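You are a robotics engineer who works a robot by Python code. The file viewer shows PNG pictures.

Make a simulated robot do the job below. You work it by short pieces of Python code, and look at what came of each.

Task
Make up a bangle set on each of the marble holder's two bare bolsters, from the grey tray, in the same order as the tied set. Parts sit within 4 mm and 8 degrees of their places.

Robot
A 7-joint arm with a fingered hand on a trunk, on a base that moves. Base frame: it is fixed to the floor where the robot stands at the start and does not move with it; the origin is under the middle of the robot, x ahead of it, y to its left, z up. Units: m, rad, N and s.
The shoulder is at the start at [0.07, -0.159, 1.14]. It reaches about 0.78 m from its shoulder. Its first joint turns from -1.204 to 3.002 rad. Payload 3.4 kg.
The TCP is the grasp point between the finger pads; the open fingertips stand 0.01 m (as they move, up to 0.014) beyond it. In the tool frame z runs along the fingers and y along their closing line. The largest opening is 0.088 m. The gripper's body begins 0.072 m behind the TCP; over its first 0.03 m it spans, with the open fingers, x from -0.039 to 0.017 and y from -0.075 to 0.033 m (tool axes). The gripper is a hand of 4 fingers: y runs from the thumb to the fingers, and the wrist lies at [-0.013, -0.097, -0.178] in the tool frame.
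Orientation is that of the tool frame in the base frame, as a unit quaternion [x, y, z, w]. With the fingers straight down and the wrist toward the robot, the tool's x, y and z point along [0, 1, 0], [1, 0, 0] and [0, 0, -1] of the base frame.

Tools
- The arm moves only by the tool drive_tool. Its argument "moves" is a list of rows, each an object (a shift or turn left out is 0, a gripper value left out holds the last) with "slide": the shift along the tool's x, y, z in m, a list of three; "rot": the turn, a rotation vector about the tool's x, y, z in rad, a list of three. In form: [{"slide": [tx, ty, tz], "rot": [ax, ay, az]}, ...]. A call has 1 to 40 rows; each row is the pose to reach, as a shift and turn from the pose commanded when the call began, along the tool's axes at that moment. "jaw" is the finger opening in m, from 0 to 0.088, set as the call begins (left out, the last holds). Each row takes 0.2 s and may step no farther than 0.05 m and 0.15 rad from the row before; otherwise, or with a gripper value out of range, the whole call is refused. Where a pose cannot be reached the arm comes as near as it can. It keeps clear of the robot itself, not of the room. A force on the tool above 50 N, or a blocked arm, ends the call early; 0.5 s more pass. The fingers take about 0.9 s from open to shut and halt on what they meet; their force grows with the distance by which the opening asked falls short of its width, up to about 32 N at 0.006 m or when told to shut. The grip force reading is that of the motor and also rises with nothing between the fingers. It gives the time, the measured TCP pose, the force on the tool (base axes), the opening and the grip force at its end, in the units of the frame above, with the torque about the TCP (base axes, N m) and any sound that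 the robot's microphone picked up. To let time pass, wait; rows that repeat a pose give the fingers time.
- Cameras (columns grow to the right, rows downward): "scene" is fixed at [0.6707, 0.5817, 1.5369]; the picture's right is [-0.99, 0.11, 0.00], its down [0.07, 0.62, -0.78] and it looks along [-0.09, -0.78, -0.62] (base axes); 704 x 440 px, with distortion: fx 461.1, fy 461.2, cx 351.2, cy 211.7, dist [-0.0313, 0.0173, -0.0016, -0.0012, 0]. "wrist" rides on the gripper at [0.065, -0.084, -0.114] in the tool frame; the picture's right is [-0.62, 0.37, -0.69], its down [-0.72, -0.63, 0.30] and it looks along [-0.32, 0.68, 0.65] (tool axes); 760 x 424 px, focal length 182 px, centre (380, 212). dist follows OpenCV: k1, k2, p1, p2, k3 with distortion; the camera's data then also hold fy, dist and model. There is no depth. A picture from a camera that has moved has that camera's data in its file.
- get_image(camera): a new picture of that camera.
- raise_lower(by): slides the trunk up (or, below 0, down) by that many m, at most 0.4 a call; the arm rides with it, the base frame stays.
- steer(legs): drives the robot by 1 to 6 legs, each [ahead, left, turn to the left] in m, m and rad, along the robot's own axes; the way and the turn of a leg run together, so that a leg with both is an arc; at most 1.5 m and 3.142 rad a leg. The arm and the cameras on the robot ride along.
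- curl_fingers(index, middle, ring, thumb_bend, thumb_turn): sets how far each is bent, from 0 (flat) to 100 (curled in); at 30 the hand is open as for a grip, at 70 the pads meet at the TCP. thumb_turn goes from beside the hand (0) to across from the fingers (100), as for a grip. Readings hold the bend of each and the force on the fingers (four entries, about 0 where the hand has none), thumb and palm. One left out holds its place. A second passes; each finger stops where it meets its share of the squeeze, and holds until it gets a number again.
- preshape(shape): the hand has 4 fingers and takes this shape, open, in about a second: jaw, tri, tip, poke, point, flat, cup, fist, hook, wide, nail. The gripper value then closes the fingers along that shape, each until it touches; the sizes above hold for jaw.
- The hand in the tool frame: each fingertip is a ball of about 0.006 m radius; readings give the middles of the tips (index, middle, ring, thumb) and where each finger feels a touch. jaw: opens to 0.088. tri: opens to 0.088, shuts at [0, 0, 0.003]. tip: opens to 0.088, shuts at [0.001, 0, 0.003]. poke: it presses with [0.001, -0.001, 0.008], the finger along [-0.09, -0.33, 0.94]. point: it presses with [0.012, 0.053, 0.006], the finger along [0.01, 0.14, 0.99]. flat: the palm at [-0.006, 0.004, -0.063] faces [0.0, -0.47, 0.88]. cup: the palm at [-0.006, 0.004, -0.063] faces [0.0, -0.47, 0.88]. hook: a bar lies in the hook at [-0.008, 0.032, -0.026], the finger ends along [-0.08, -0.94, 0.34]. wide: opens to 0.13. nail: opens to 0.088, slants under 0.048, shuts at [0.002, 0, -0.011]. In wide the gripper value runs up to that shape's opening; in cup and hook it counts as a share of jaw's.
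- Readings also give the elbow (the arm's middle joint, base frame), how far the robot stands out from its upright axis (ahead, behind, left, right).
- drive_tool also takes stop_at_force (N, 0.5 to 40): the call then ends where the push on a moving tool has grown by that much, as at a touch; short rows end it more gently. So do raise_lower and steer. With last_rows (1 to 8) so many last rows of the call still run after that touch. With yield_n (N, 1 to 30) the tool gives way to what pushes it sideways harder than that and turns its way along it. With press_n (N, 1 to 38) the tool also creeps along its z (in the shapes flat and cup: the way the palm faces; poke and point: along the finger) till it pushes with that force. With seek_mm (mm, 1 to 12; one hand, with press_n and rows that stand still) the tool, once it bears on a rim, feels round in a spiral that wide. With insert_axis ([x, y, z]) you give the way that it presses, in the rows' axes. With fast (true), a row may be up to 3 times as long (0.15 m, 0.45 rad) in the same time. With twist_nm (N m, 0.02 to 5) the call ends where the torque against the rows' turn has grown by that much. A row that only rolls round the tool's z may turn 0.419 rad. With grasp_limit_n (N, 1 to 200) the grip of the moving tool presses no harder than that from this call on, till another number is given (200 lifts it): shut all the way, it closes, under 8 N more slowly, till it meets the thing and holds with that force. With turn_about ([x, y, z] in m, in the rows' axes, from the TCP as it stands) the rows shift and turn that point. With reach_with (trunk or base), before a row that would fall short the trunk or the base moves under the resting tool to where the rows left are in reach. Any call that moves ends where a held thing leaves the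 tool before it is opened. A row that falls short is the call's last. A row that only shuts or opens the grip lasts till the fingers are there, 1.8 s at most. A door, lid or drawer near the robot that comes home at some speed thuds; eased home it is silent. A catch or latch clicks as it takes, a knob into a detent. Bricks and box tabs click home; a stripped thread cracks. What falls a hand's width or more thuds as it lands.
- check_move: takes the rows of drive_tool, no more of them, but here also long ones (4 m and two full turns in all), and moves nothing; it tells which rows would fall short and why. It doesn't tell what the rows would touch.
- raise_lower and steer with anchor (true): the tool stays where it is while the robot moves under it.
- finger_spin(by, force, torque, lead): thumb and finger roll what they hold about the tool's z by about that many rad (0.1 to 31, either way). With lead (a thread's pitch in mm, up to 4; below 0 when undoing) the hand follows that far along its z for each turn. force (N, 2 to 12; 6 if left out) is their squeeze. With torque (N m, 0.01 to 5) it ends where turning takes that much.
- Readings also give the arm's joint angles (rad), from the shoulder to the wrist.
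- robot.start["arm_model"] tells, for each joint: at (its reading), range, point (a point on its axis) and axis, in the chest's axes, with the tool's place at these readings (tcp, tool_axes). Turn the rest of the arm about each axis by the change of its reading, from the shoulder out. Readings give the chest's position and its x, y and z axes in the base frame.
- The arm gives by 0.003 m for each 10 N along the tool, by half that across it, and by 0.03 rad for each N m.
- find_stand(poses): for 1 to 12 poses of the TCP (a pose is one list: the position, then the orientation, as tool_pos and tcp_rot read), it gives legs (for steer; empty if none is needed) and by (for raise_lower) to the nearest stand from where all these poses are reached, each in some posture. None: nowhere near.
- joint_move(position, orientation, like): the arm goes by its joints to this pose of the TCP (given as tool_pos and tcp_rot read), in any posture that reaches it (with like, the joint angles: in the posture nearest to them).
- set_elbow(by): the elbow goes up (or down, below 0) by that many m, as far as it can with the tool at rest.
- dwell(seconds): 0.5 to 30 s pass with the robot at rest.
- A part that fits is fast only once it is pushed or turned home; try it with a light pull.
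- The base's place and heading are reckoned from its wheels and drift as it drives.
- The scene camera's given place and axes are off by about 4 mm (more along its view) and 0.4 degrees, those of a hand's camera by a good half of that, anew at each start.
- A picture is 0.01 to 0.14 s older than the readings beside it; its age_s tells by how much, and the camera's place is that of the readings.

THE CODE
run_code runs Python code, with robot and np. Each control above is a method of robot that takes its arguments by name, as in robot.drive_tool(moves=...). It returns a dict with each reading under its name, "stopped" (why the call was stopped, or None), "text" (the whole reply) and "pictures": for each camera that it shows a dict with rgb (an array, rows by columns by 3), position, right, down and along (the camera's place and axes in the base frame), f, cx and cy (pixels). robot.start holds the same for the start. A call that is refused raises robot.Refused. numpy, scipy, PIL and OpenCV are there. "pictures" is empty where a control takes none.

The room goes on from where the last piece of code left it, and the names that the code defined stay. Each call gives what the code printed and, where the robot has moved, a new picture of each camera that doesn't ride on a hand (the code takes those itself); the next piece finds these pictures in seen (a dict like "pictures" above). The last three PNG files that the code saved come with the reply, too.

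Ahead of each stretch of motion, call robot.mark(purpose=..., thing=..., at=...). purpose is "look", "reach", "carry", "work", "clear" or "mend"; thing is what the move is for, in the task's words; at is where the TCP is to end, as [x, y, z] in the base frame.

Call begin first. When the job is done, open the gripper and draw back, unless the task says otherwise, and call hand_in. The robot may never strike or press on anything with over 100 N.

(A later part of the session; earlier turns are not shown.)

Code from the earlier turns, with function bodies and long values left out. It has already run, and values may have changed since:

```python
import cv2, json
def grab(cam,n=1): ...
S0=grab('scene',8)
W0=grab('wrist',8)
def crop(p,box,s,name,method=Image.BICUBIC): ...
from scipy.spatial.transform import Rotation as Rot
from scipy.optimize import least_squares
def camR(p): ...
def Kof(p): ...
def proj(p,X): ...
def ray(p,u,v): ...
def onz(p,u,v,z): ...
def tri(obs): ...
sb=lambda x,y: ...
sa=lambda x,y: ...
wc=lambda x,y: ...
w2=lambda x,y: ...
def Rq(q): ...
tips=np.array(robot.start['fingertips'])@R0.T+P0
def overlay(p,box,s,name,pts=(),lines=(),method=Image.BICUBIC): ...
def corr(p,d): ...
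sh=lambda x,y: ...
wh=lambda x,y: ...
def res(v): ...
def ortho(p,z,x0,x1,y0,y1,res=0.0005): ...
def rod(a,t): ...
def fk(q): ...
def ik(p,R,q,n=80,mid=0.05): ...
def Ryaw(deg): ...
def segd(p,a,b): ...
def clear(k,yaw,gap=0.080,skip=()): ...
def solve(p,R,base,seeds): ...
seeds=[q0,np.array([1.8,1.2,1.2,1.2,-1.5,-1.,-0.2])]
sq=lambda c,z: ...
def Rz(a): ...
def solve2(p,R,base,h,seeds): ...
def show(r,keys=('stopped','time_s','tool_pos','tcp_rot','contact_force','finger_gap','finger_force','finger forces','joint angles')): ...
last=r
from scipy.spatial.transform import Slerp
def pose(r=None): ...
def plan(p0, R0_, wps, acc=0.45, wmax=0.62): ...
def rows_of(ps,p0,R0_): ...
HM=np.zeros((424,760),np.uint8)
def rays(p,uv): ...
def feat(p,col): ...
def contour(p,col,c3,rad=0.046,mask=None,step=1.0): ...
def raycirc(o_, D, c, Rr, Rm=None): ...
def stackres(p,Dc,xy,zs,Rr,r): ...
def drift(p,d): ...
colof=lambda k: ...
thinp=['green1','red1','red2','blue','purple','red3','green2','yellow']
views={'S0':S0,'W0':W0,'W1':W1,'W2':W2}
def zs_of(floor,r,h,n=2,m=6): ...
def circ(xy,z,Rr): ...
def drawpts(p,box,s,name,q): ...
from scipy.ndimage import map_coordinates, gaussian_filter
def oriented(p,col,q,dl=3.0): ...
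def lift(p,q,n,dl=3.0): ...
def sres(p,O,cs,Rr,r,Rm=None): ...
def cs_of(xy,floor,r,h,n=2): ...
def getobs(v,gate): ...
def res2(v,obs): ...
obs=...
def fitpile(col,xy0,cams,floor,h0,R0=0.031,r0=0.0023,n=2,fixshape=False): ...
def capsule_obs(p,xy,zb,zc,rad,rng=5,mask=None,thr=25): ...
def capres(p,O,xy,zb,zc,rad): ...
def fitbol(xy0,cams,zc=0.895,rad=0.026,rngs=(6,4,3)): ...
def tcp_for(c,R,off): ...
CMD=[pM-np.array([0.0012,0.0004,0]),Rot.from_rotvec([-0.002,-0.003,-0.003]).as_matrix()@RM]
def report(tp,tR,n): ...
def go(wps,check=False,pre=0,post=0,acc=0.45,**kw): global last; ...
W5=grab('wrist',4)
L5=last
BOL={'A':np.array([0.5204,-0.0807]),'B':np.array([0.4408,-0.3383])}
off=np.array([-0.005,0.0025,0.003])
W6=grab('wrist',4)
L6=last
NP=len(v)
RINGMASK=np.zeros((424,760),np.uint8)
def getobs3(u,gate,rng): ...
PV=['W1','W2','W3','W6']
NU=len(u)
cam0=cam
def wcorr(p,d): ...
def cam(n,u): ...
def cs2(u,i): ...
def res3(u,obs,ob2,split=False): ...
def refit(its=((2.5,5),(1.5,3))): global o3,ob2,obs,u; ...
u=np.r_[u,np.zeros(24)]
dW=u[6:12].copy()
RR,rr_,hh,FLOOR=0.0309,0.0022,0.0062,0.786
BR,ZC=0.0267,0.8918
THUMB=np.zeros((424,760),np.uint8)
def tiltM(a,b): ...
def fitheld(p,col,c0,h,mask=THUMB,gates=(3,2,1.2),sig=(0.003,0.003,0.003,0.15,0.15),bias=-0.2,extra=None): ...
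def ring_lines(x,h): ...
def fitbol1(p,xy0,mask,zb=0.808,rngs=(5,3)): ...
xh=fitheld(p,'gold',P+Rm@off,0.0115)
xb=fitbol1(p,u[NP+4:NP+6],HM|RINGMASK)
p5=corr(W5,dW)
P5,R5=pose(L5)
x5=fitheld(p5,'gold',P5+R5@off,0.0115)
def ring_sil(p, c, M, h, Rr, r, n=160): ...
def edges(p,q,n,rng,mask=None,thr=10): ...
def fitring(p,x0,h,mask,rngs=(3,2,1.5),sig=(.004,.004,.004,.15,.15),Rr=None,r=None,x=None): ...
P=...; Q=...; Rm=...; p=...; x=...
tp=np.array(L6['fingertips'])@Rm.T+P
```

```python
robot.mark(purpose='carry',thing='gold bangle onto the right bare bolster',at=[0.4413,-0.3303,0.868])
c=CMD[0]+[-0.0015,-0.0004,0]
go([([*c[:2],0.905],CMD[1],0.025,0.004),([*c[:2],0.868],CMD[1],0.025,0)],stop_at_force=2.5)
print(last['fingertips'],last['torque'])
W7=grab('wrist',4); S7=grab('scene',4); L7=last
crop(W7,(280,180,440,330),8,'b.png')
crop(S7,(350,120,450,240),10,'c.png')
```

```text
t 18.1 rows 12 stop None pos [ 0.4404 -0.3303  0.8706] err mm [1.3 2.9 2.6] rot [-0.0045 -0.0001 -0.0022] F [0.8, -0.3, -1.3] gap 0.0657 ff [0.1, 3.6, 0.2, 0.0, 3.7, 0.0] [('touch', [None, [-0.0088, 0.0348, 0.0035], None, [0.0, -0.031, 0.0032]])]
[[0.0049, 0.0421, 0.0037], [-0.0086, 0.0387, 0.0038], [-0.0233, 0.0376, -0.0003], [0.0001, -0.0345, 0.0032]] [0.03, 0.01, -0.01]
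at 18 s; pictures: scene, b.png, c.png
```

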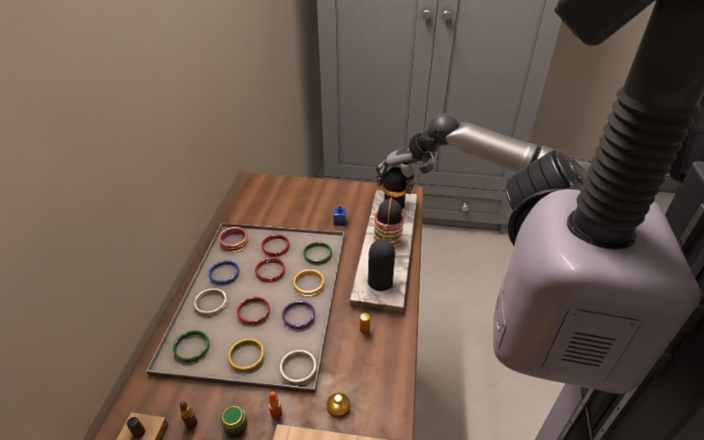

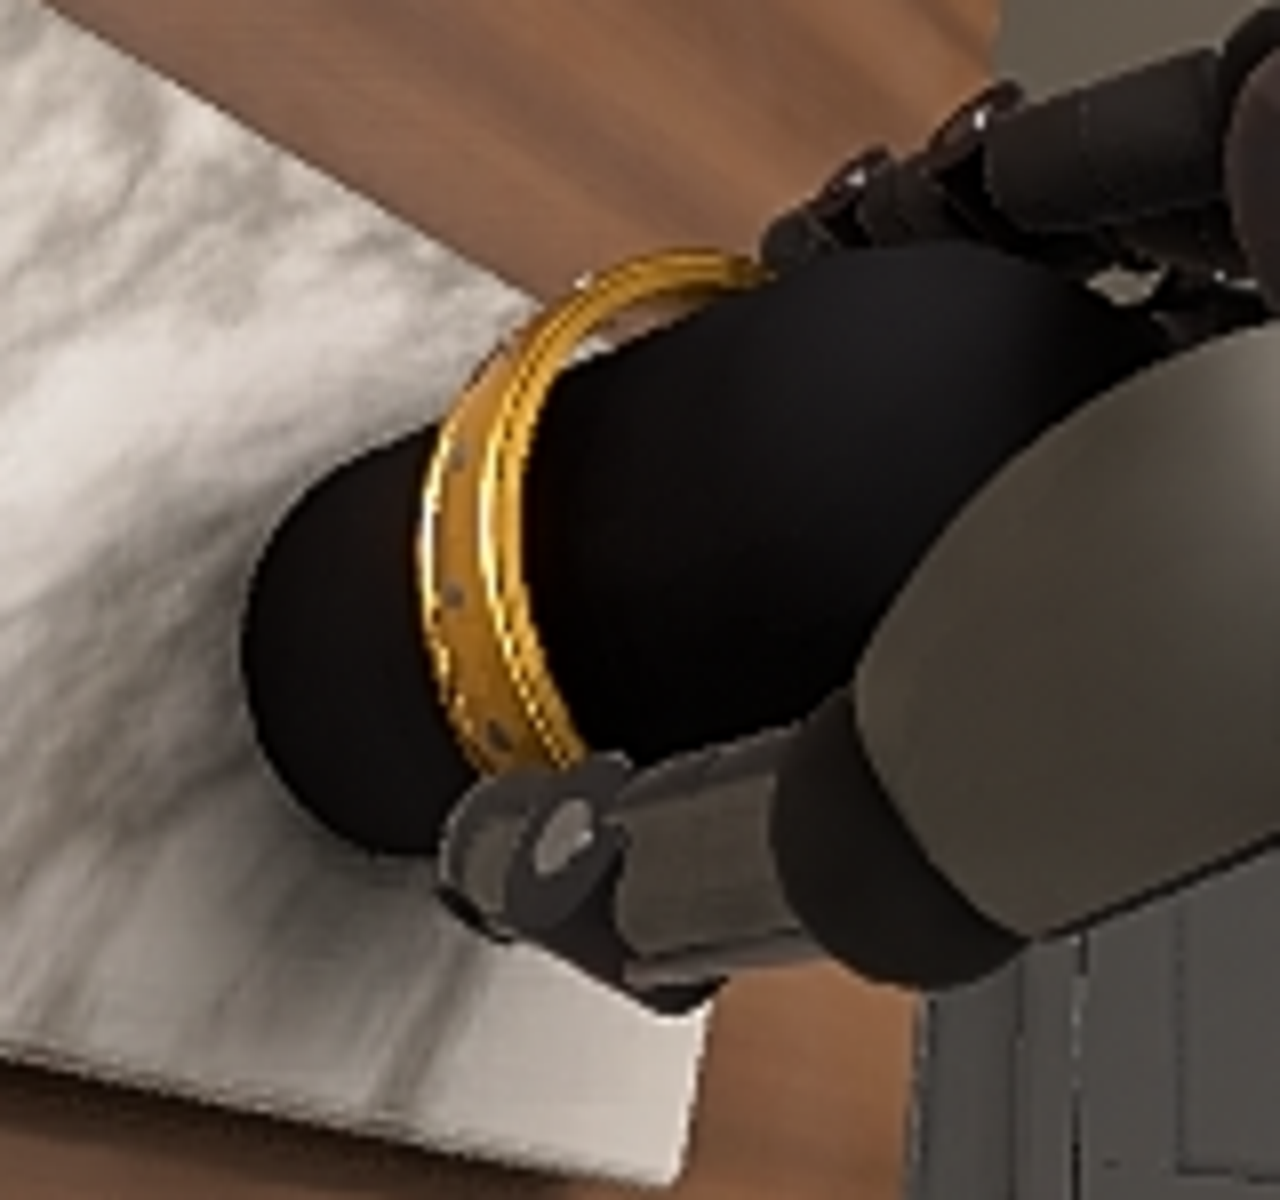

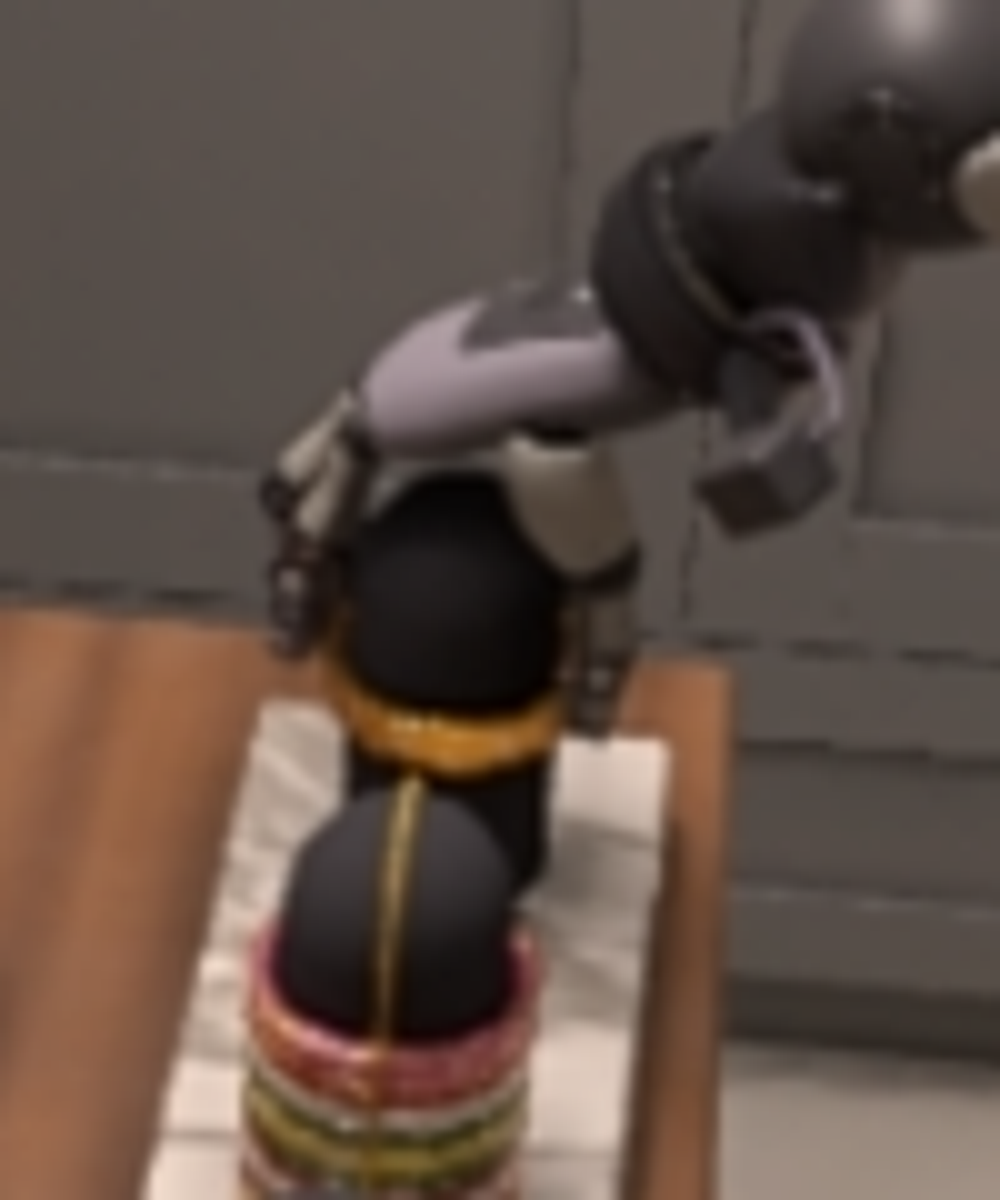

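```python
go([(CMD[0]+[0,0,-0.011],CMD[1],0.015,0)],stop_at_force=1.5)
print(last['fingertips'],last['torque'])
S8=grab('scene',4); W8=grab('wrist',4); L8=last
crop(S8,(350,120,450,240),10,'c.png')
```

```text
t 19.3 rows 4 stop None pos [ 0.4416 -0.33    0.8595] err mm [2.5 3.2 2.5] rot [-0.0045 -0.0001 -0.0022] F [-1.0, -1.6, 0.1] gap 0.0657 ff [0.1, 3.5, 0.3, 0.0, 4.0, 0.0] [('touch', [None, [-0.0093, 0.0351, 0.0042], None, [-0.0004, -0.0309, 0.0029]])]
[[0.0049, 0.0421, 0.0037], [-0.0086, 0.0387, 0.0038], [-0.0233, 0.0376, -0.0003], [0.0001, -0.0345, 0.0032]] [-0.03, -0.01, -0.01]
at 19 s; pictures: scene, c.png
```

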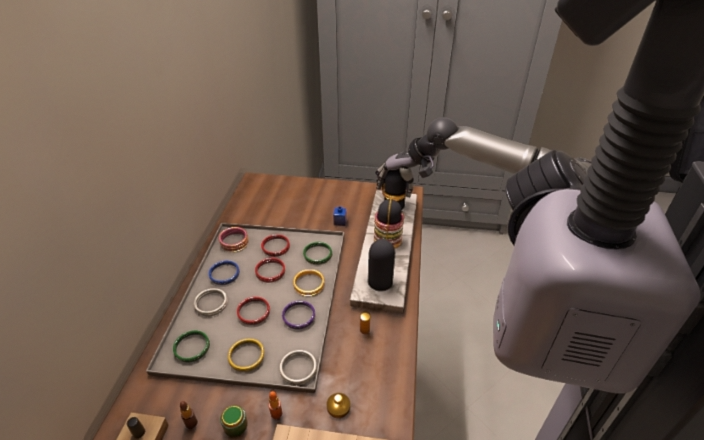

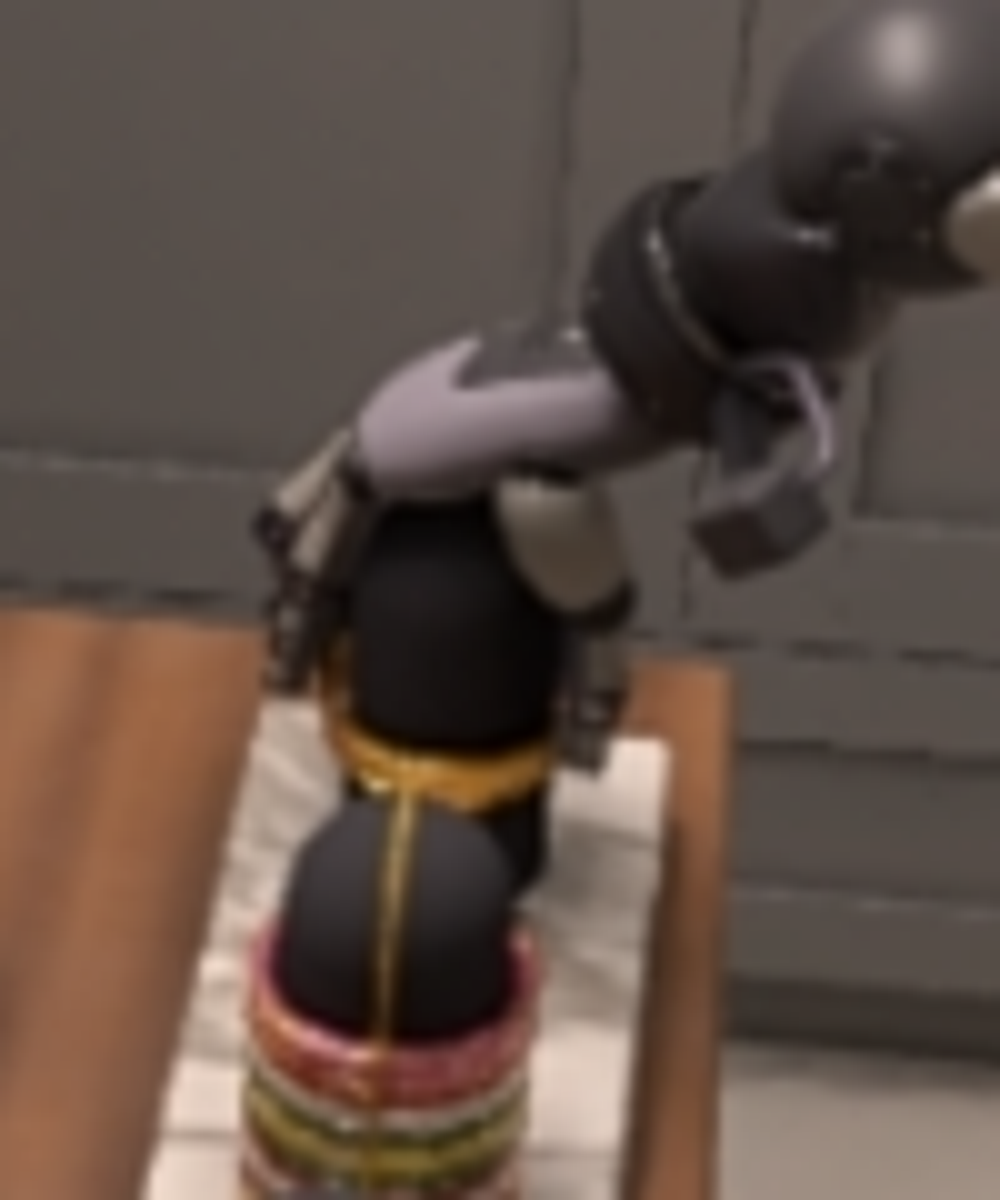

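```python
robot.mark(purpose='clear',thing='gold bangle on the right bolster',at=list(pose()[0]))
go([],pre=1,jaw=0.080)
print(last['text'])
W9=grab('wrist',4); S9=grab('scene',4); L9=last
crop(W9,(280,180,440,330),8,'b.png')
crop(S9,(350,120,450,240),10,'c.png')
```

```text
t 20.5 rows 1 stop None pos [ 0.4403 -0.3306  0.8578] err mm [1.2 2.6 0.8] rot [-0.0062 -0.001  -0.0022] F [0.8, 0.7, 0.7] gap 0.0803 ff [0.1, 0.0, 0.0, 0.1, 0.0, 0.0] [('mean force', [-0.32, -0.52, -0.11])]
time_s: 20.5
tool_pos: [0.4403, -0.3306, 0.8578]
tcp_rot: [0.888, 0.461, -0.001, 0.003]
contact_force: [0.8, 0.7, 0.7]
mean force: [-0.32, -0.52, -0.11]
torque: [-0.02, 0.0, 0.0]
finger_gap: 0.0803
finger_force: 0.0
shape: jaw
bend: [34.0, 34.0, 34.0, 33.0, 98.0]
finger forces: [0.1, 0.0, 0.0, 0.1, 0.0, 0.0]
fingertips: [[0.0043, 0.046, 0.0039], [-0.0084, 0.0461, 0.0035], [-0.0234, 0.0455, 0.0004], [0.0007, -0.0472, 0.0022]]
joint angles: [2.29, 2.255, 0.932, 1.873, -1.997, -1.007, -0.003]
elbow: [0.1337, -0.0958, 1.0268]
joints allow a turn about the tool's z of: [1.745, -1.571]
trunk travel left (down, up): [-0.763, 0.077]
robot x, y, heading: [0.3071, 0.2585, -0.358]
stands out: [0.395, 0.26, 0.26, 0.55]
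chest position: [0.3038, 0.2589, 1.1405]
chest axes: [[0.936, -0.3521, 0.0005], [0.3521, 0.936, 0.0019], [-0.0011, -0.0016, 1.0]]
at 21 s; pictures: scene, b.png, c.png
```

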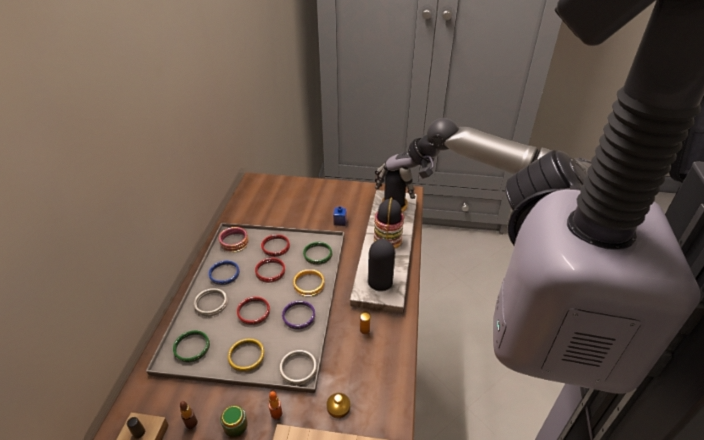

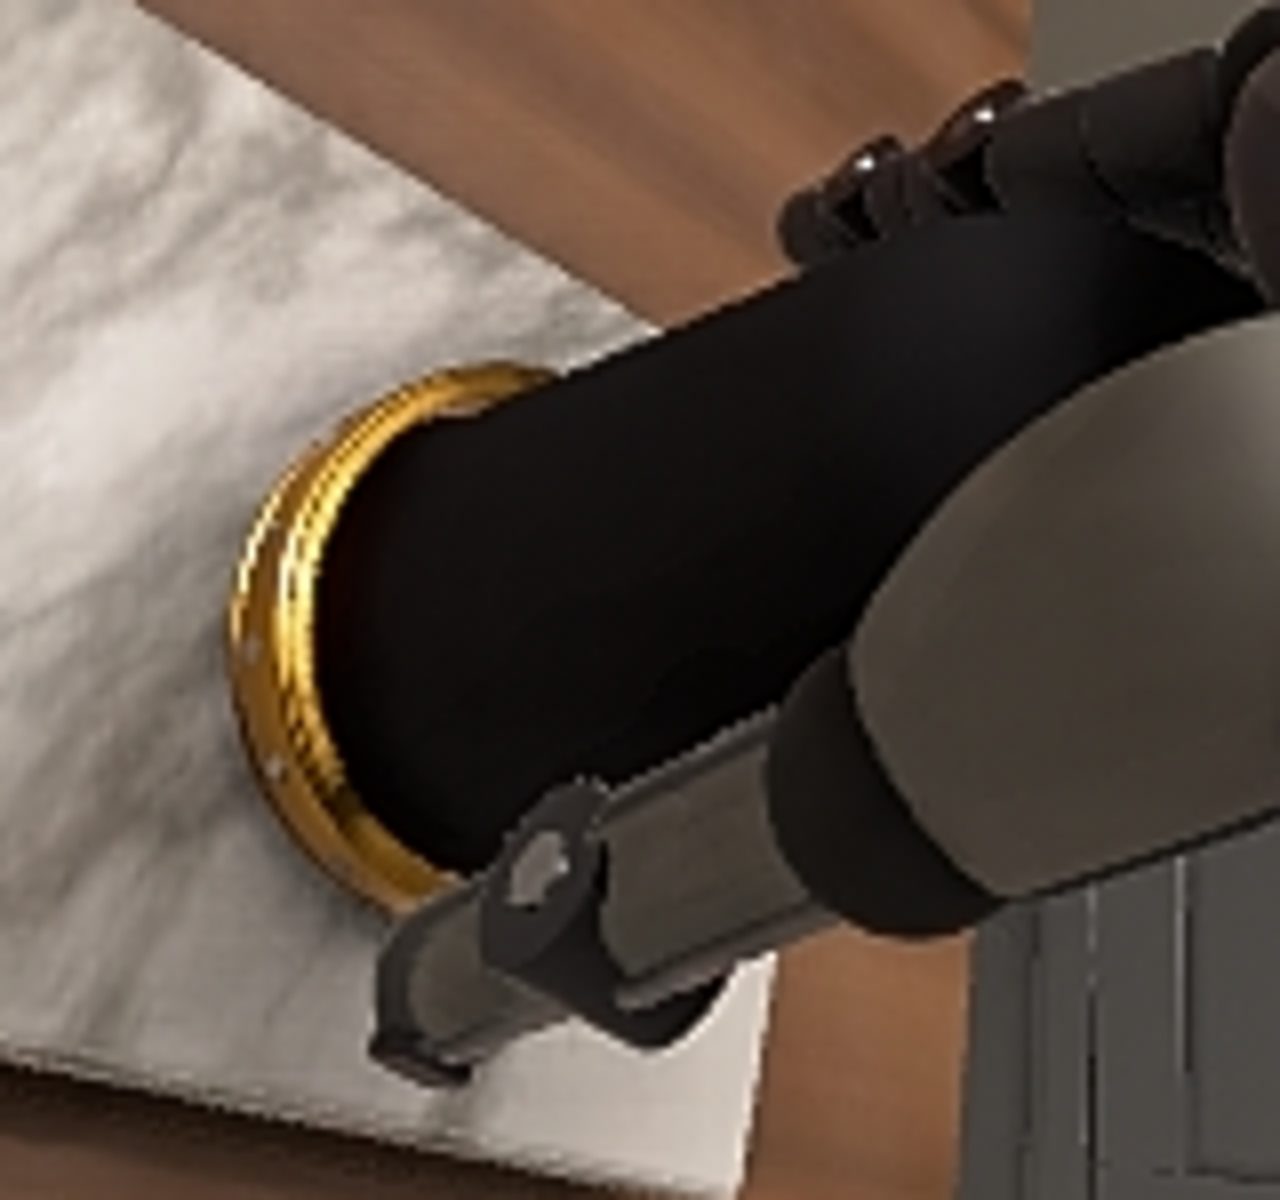

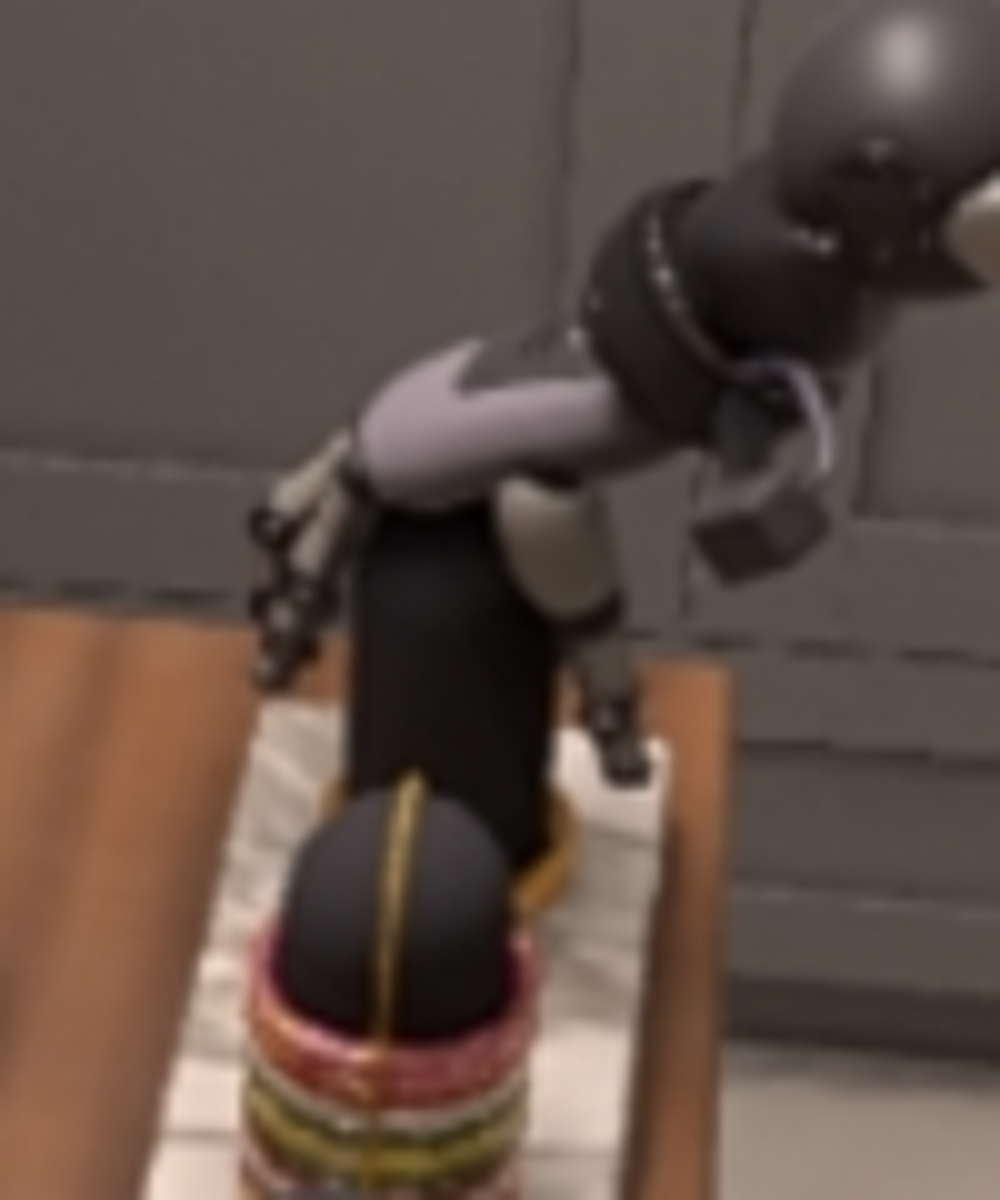

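```python
dn=np.array([-0.045,-0.015,1.]); dn/=np.linalg.norm(dn)
RT=Rot.align_vectors([[0,0,1.]],[dn])[0].as_matrix()
def RG(yaw): return Ryaw(yaw)@RT
OFF=np.array([-0.006,0.001,0.0032])
ZH=0.952
def out_and_to(tgt,R,vlast=0.10,mid=None):
    p=CMD[0]; d=tgt[:2]-p[:2]; L=np.linalg.norm(d)
    Rm=Slerp([0,1],Rot.from_matrix([CMD[1],R]))
    return [([*p[:2],ZH+.004],CMD[1],0.16,0.018),([*(tgt[:2]-d/L*0.012),ZH-0.01],R,0.24,0.06),(tgt+[0,0,0.03],R,0.2,0.012),(tgt,R,vlast,0)]
R=RG(-52); tgt=tcp_for([0.6712,-0.1095,0.786+0.0056+0.006],R,OFF)-[0.0013,0.0004,0]
robot.mark(purpose='reach',thing='second gold bangle',at=list(tgt))
go(out_and_to(tgt,R,0.06))
Wa=grab('wrist',4); La=last; print(last['fingertips'])
p=corr(Wa,dW); x,Q,med,fr=fitring(p,[0.6712,-0.1095,0.7918,0,0],0.0115,HM,sig=(.004,.004,.0003,.003,.003),Rr=.0312,r=.0025); print(x,med,fr)
P,Rm=pose(); print(Rm.T@(x[:3]-P))
overlay(p,(280,180,440,330),8,'b.png',lines=ring_lines(x,0.0115),pts=[np.array(last['fingertips'])@Rm.T+P])
```

```text
t 24.7 rows 16 stop None pos [ 0.6756 -0.1042  0.801 ] err mm [ 1.7  1.3 -0.1] rot [-0.0009  0.0012 -0.0014] F [-0.8, 0.5, 0.4] gap 0.0803 ff [0.0, 0.1, 0.1, 0.0, 0.0, 0.0] []
[[0.0046, 0.0445, 0.004], [-0.0084, 0.0461, 0.0035], [-0.0234, 0.0455, 0.0004], [0.0007, -0.0472, 0.0022]]
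[ 0.6717 -0.111   0.7918  0.0014  0.0005] 0.21575444987325598 0.952755905511811
[-0.0077  0.0029  0.0089]
at 25 s; pictures: scene, b.png
```

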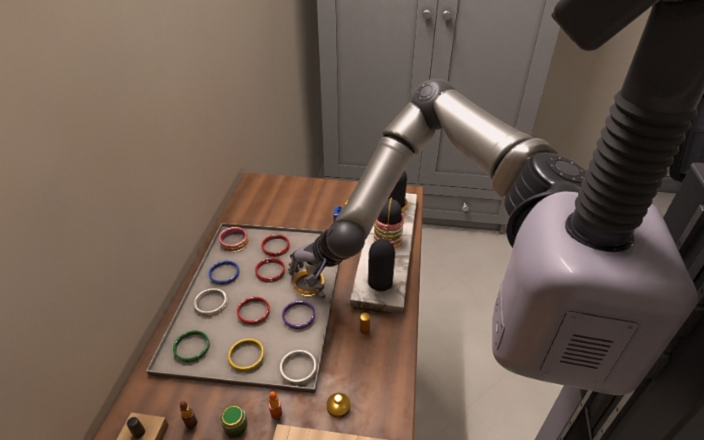

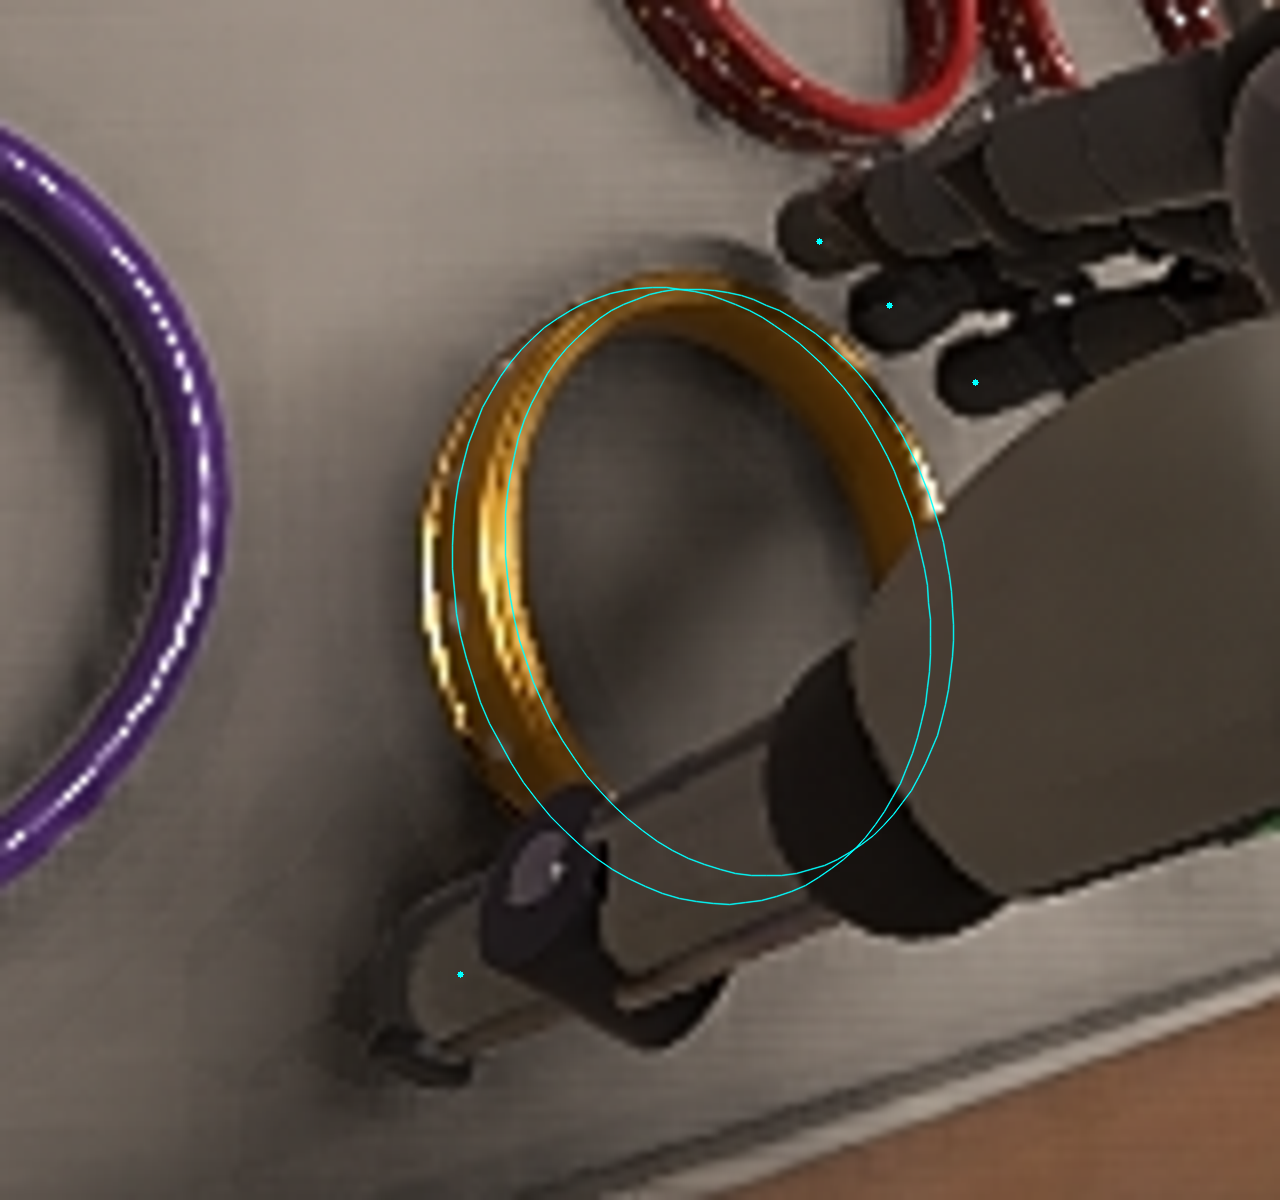

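```python
c=CMD[0]+CMD[1]@np.array([-0.0015,0.0008,0]); c[2]=CMD[0][2]
go([(c+[0,0,-0.004],CMD[1],0.012,0.002),(c+[0,0,-0.012],CMD[1],0.006,0)],stop_at_force=1.5)
print(last['text'])
Wb=grab('wrist',4); Lb=last
P,Rm=pose(); print(np.array(last['fingertips'])@Rm.T+P)
crop(Wb,(280,180,440,330),8,'b.png')
```

```text
STOPPED time_s: 26.9
tool_pos: [0.6754, -0.1059, 0.7942]
tcp_rot: [0.946, 0.325, 0.023, 0.0]
contact_force: [-0.4, -0.7, 0.4]
torque: [0.0, 0.01, 0.01]
finger_gap: 0.0803
finger_force: 0.1
shape: jaw
bend: [34.0, 34.0, 34.0, 33.0, 97.0]
finger forces: [0.0, 0.1, 0.1, 0.0, 0.0, 0.1]
fingertips: [[0.0046, 0.0445, 0.004], [-0.0094, 0.0463, 0.0028], [-0.0234, 0.0455, 0.0004], [0.0007, -0.0472, 0.0022]]
joint angles: [1.794, 0.902, 0.703, 2.025, -2.539, -1.084, 2.135]
elbow: [0.4174, -0.1739, 1.1586]
joints allow a turn about the tool's z of: [1.571, -4.363]
trunk travel left (down, up): [-0.76, 0.08]
robot x, y, heading: [0.3071, 0.2584, -0.358]
stands out: [0.527, 0.26, 0.26, 0.445]
chest position: [0.3055, 0.2575, 1.1383]
chest axes: [[0.936, -0.3521, -0.0005], [0.3521, 0.936, 0.0014], [0.0, -0.0015, 1.0]]
stopped in row 8: the force on the tool changed by as much as was asked; the commanded pose now lies on the row's line, as far along as the tool got
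t 26.9 rows 9 stop stopped in row 8: the force on the tool changed by as much as was asked; the commanded pose now lies on the row's line, as far along as the tool got pos [ 0.6754 -0.1059  0.7942] err mm [2.2 1.1 5.1] rot [-0.0009  0.0012 -0.0014] F [-0.4, -0.7, 0.4] gap 0.0803 ff [0.0, 0.1, 0.1, 0.0, 0.0, 0.1] [('stopped in row 8', "the force on the tool changed by as much as was asked; the commanded pose now lies on the row's line, as far along as the tool got")]
time_s: 26.9
tool_pos: [0.6754, -0.1059, 0.7942]
tcp_rot: [0.946, 0.325, 0.023, 0.0]
contact_force: [-0.4, -0.7, 0.4]
torque: [0.0, 0.01, 0.01]
finger_gap: 0.0803
finger_force: 0.1
shape: jaw
bend: [34.0, 34.0, 34.0, 33.0, 97.0]
finger forces: [0.0, 0.1, 0.1, 0.0, 0.0, 0.1]
fingertips: [[0.0046, 0.0445, 0.004], [-0.0094, 0.0463, 0.0028], [-0.0234, 0.0455, 0.0004], [0.0007, -0.0472, 0.0022]]
joint angles: [1.794, 0.902, 0.703, 2.025, -2.539, -1.084, 2.135]
elbow: [0.4174, -0.1739, 1.1586]
joints allow a turn about the tool's z of: [1.571, -4.363]
trunk travel left (down, up): [-0.76, 0.08]
robot x, y, heading: [0.3071, 0.2584, -0.358]
stands out: [0.527, 0.26, 0.26, 0.445]
chest position: [0.3055, 0.2575, 1.1383]
chest axes: [[0.936, -0.3521, -0.0005], [0.3521, 0.936, 0.0014], [0.0, -0.0015, 1.0]]
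stopped in row 8: the force on the tool changed by as much as was asked; the commanded pose now lies on the row's line, as far along as the tool got
[[ 0.7065 -0.1381  0.7911]
 [ 0.6966 -0.1482  0.7917]
 [ 0.6849 -0.1562  0.7935]
 [ 0.6471 -0.0682  0.7913]]
at 27 s; pictures: scene, b.png
```

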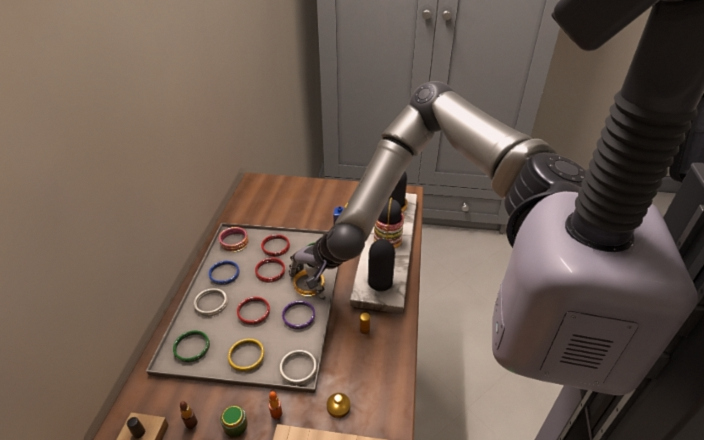

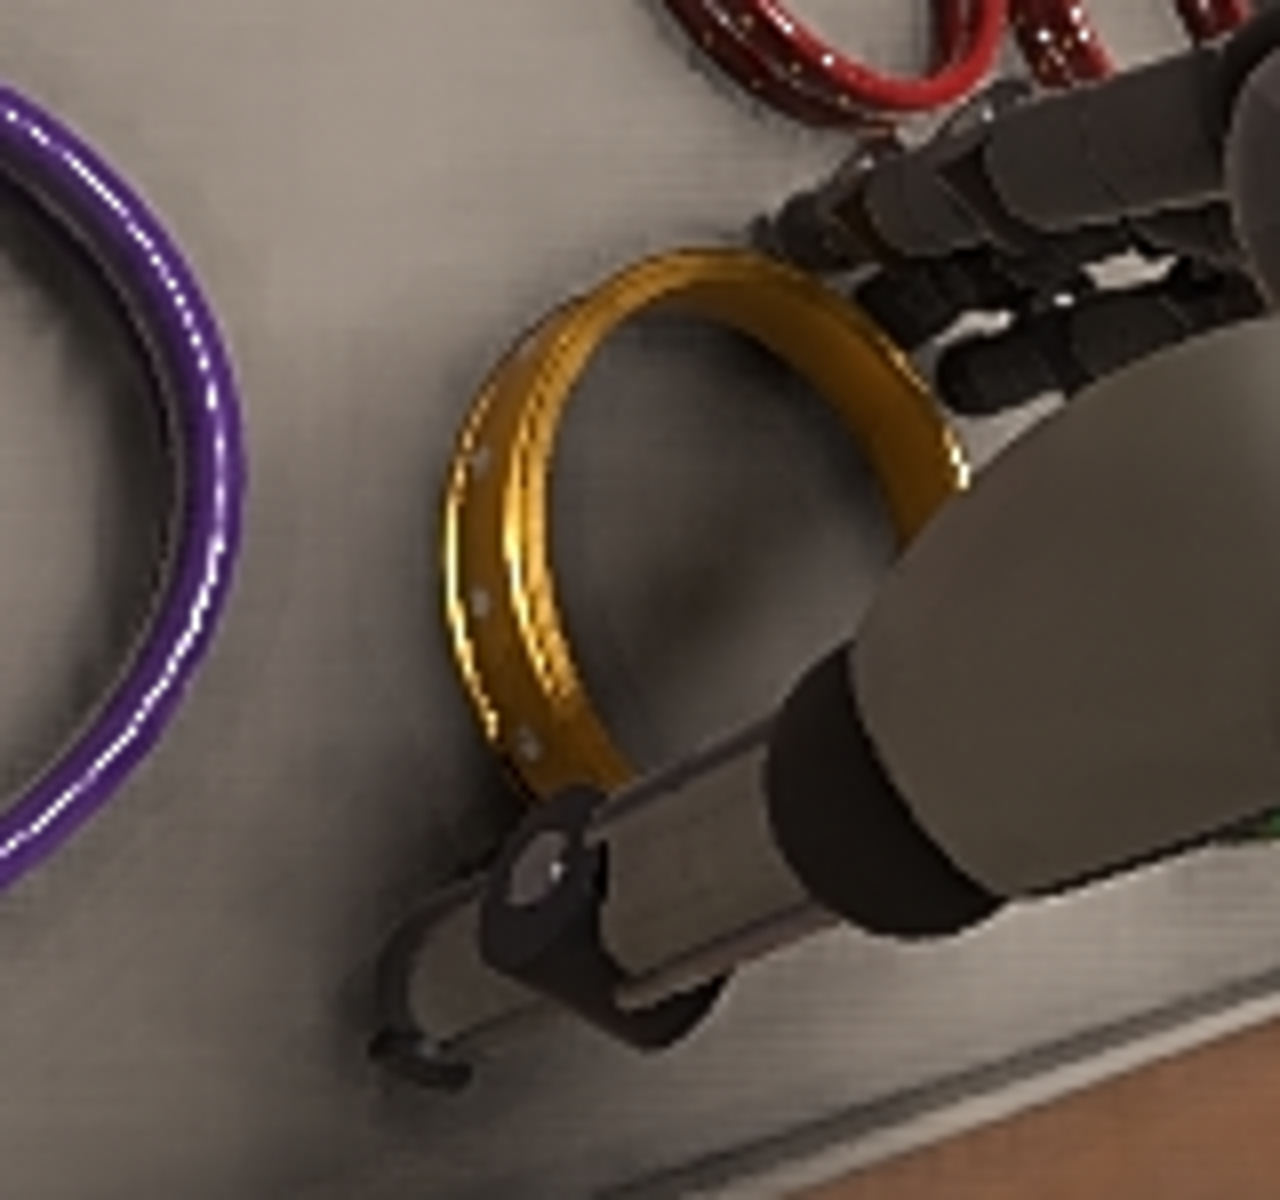

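```python
CMD[0]=np.array([c[0],c[1],0.7942])
go([(CMD[0]+[0,0,0.0008],CMD[1],0.01,0)],jaw=0.0,grasp_limit_n=5,post=0)
print(last['fingertips'],last['bend'],last['finger_force'])
Wc_=grab('wrist',4); Lc=last
crop(Wc_,(280,180,440,330),8,'b.png')
```

```text
t 28.0 rows 1 stop None pos [ 0.6755 -0.106   0.7945] err mm [ 2.3  1.  -0.5] rot [ 0.0001 -0.     -0.0038] F [0.0, -0.1, 0.2] gap 0.0641 ff [0.5, 0.0, 0.6, 0.1, 1.1, 0.0] [('touch', [[0.0021, 0.0304, 0.0033], None, [-0.0208, 0.0287, 0.0], [0.001, -0.0338, 0.0026]])]
[[0.0047, 0.0356, 0.0041], [-0.009, 0.0374, 0.0039], [-0.0227, 0.0324, -0.0002], [-0.0002, -0.0399, 0.002]] [43.0, 41.0, 46.0, 40.0, 98.0] 4.0
at 28 s; pictures: scene, b.png
```

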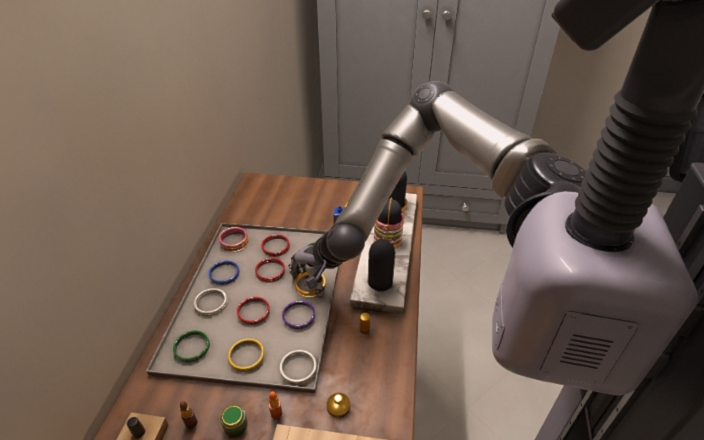

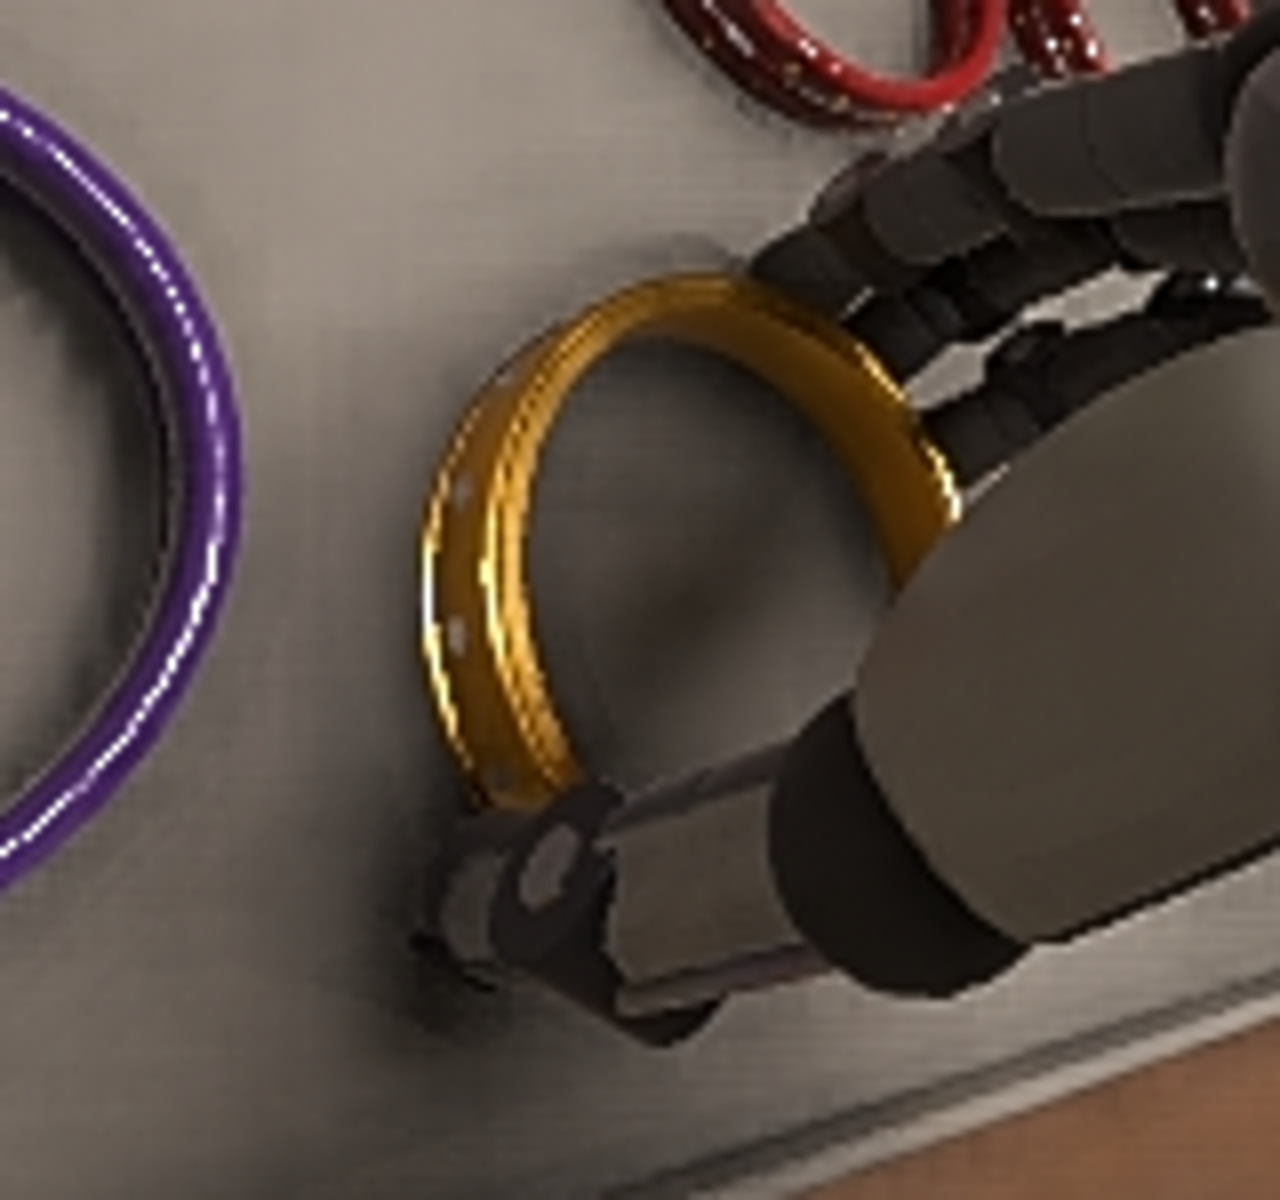

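```python
BOL['B']=np.array([0.4375,-0.3369]); BOL['A']=np.array([0.5203,-0.0802])
def carry_wps(tgt,R):
    p=CMD[0]; d=tgt[:2]-p[:2]; L=np.linalg.norm(d); S=Slerp([0,1],Rot.from_matrix([CMD[1],R]))
    s=min(0.35,0.06/L) if L>0.2 else 0.15
    return [(p+[0,0,0.010],CMD[1],0.035,0.004),(p+[0,0,0.035],CMD[1],0.12,0.02),([*(p[:2]+d*s),ZH+.006],S(0.45 if L<0.2 else 0.35).as_matrix(),0.22,0.06),([*tgt[:2],ZH],R,0.24,0.018),(tgt,R,0.08,0)]
for y in (10,20,30):
    R=RG(y); tgt=tcp_for([*BOL['A'],0.921],R,[-0.006,-0.001,0.0032])
    go(carry_wps(tgt,R)+[(tgt+[0,0,-0.065],R,0.08,0)],check=True)
    base=np.array(last['chest position']); qq=np.array(last['joint angles'])
    for z in (0.955,0.86):
        q,e,m=solve2([*tgt[:2],z],R,base,-20.5,seeds); print(y,z,q.round(2),round(e,4))
```

```text
18 would fall short: row 12, 13 (row 12: joint 4 at its end (1 is at the shoulder); short by 0.01 m and 0.035 rad; another posture of the arm reaches the last pose; with reach_with the robot looks for a place from which the rows are in reach)
fingertips at the last pose, as now bent (base frame): [[0.556, -0.062, 0.855], [0.561, -0.075, 0.855], [0.558, -0.09, 0.858], [0.482, -0.08, 0.855]]
10 0.955 [ 1.82  2.04  1.34  2.51 -1.57 -1.   -0.04] 0.008
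10 0.86 [ 1.74  1.99  0.99  2.45 -1.88 -0.69 -0.03] 0.0
19 every row is in reach
fingertips at the last pose, as now bent (base frame): [[0.552, -0.056, 0.855], [0.56, -0.068, 0.855], [0.56, -0.083, 0.858], [0.483, -0.086, 0.855]]
20 0.955 [ 1.84  2.01  1.33  2.47 -1.43 -1.03 -0.28] 0.0
20 0.86 [ 1.75  1.96  1.    2.39 -1.66 -0.72 -0.35] 0.0
21 every row is in reach
fingertips at the last pose, as now bent (base frame): [[0.548, -0.051, 0.855], [0.557, -0.062, 0.855], [0.56, -0.077, 0.858], [0.485, -0.093, 0.856]]
30 0.955 [ 1.85  1.97  1.31  2.4  -1.3  -1.08 -0.5 ] 0.0
30 0.86 [ 1.79  1.92  0.99  2.32 -1.47 -0.79 -0.62] 0.0
at 28 s; pictures: scene
```

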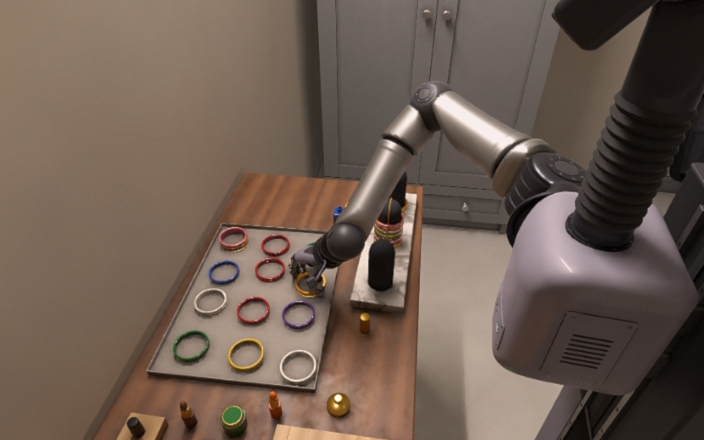

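```python
BOL['M']=np.array([0.479,-0.2085])
HP=[((0.005,0.046,0.004),.007),((-0.009,0.046,0.004),.007),((-0.023,0.046,0),.007),((0,-0.047,0.003),.008),((-0.009,0.053,-0.025),.01),((0.065,-0.084,-0.114),.025),((0,-0.04,-0.055),.018),((-0.013,-0.065,-0.135),.04),((-0.013,-0.097,-0.178),.045)]
def clearance(wps,held=False):
    ps=plan(CMD[0],CMD[1],wps); out={}
    pts=HP+([((-0.006+0.031*np.cos(a),0.031*np.sin(a),0.004),.006) for a in np.linspace(0,6.28,16)] if held else [])
    X=np.array([x for x,_ in pts]); r=np.array([x for _,x in pts])
    for k,b in BOL.items():
        ds=[]
        for p,R in ps:
            W=X@R.T+p; d=np.sqrt(((W[:,:2]-b)**2).sum(1)+np.maximum(W[:,2]-ZC,0)**2)-BR-r; ds.append(d.min())
        out[k]=int(1000*min(ds))
    return out
RA=RG(28); tgt=tcp_for([*BOL['A'],0.921],RA,[-0.006,-0.001,0.0032])-[0.002,0.002,0.001]
WP=carry_wps(tgt,RA); print(clearance(WP,True))
robot.mark(purpose='carry',thing='gold bangle to the left bare bolster',at=list(tgt))
go(WP,pre=1)
print(last['fingertips'],last['joint angles'],last['elbow'])
Wd=grab('wrist',4); Sd=grab('scene',4); Ld=last
crop(Wd,(280,180,440,330),8,'b.png')
crop(Sd,(335,180,435,300),10,'c.png')
```

```text
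{'A': 7, 'B': 203, 'M': 73}
t 32.7 rows 17 stop None pos [ 0.5163 -0.0761  0.9219] err mm [-0.1  0.5 -1.6] rot [-0.0049 -0.0003 -0.0028] F [0.3, 0.1, 0.0] gap 0.0598 ff [2.0, 1.9, 1.6, 0.0, 4.9, 0.1] [('touch', [[0.0032, 0.0323, 0.0035], [-0.0092, 0.0331, 0.0023], [-0.021, 0.0305, -0.0001], [0.0008, -0.0328, 0.0019]])]
[[0.0054, 0.0359, 0.0034], [-0.0092, 0.0367, 0.0033], [-0.0234, 0.0345, 0.0001], [-0.0003, -0.0365, 0.0024]] [2.398, 2.149, 0.806, 2.407, -1.555, -1.281, -0.452] [0.16, -0.1161, 1.0259]
at 33 s; pictures: scene, b.png, c.png
```

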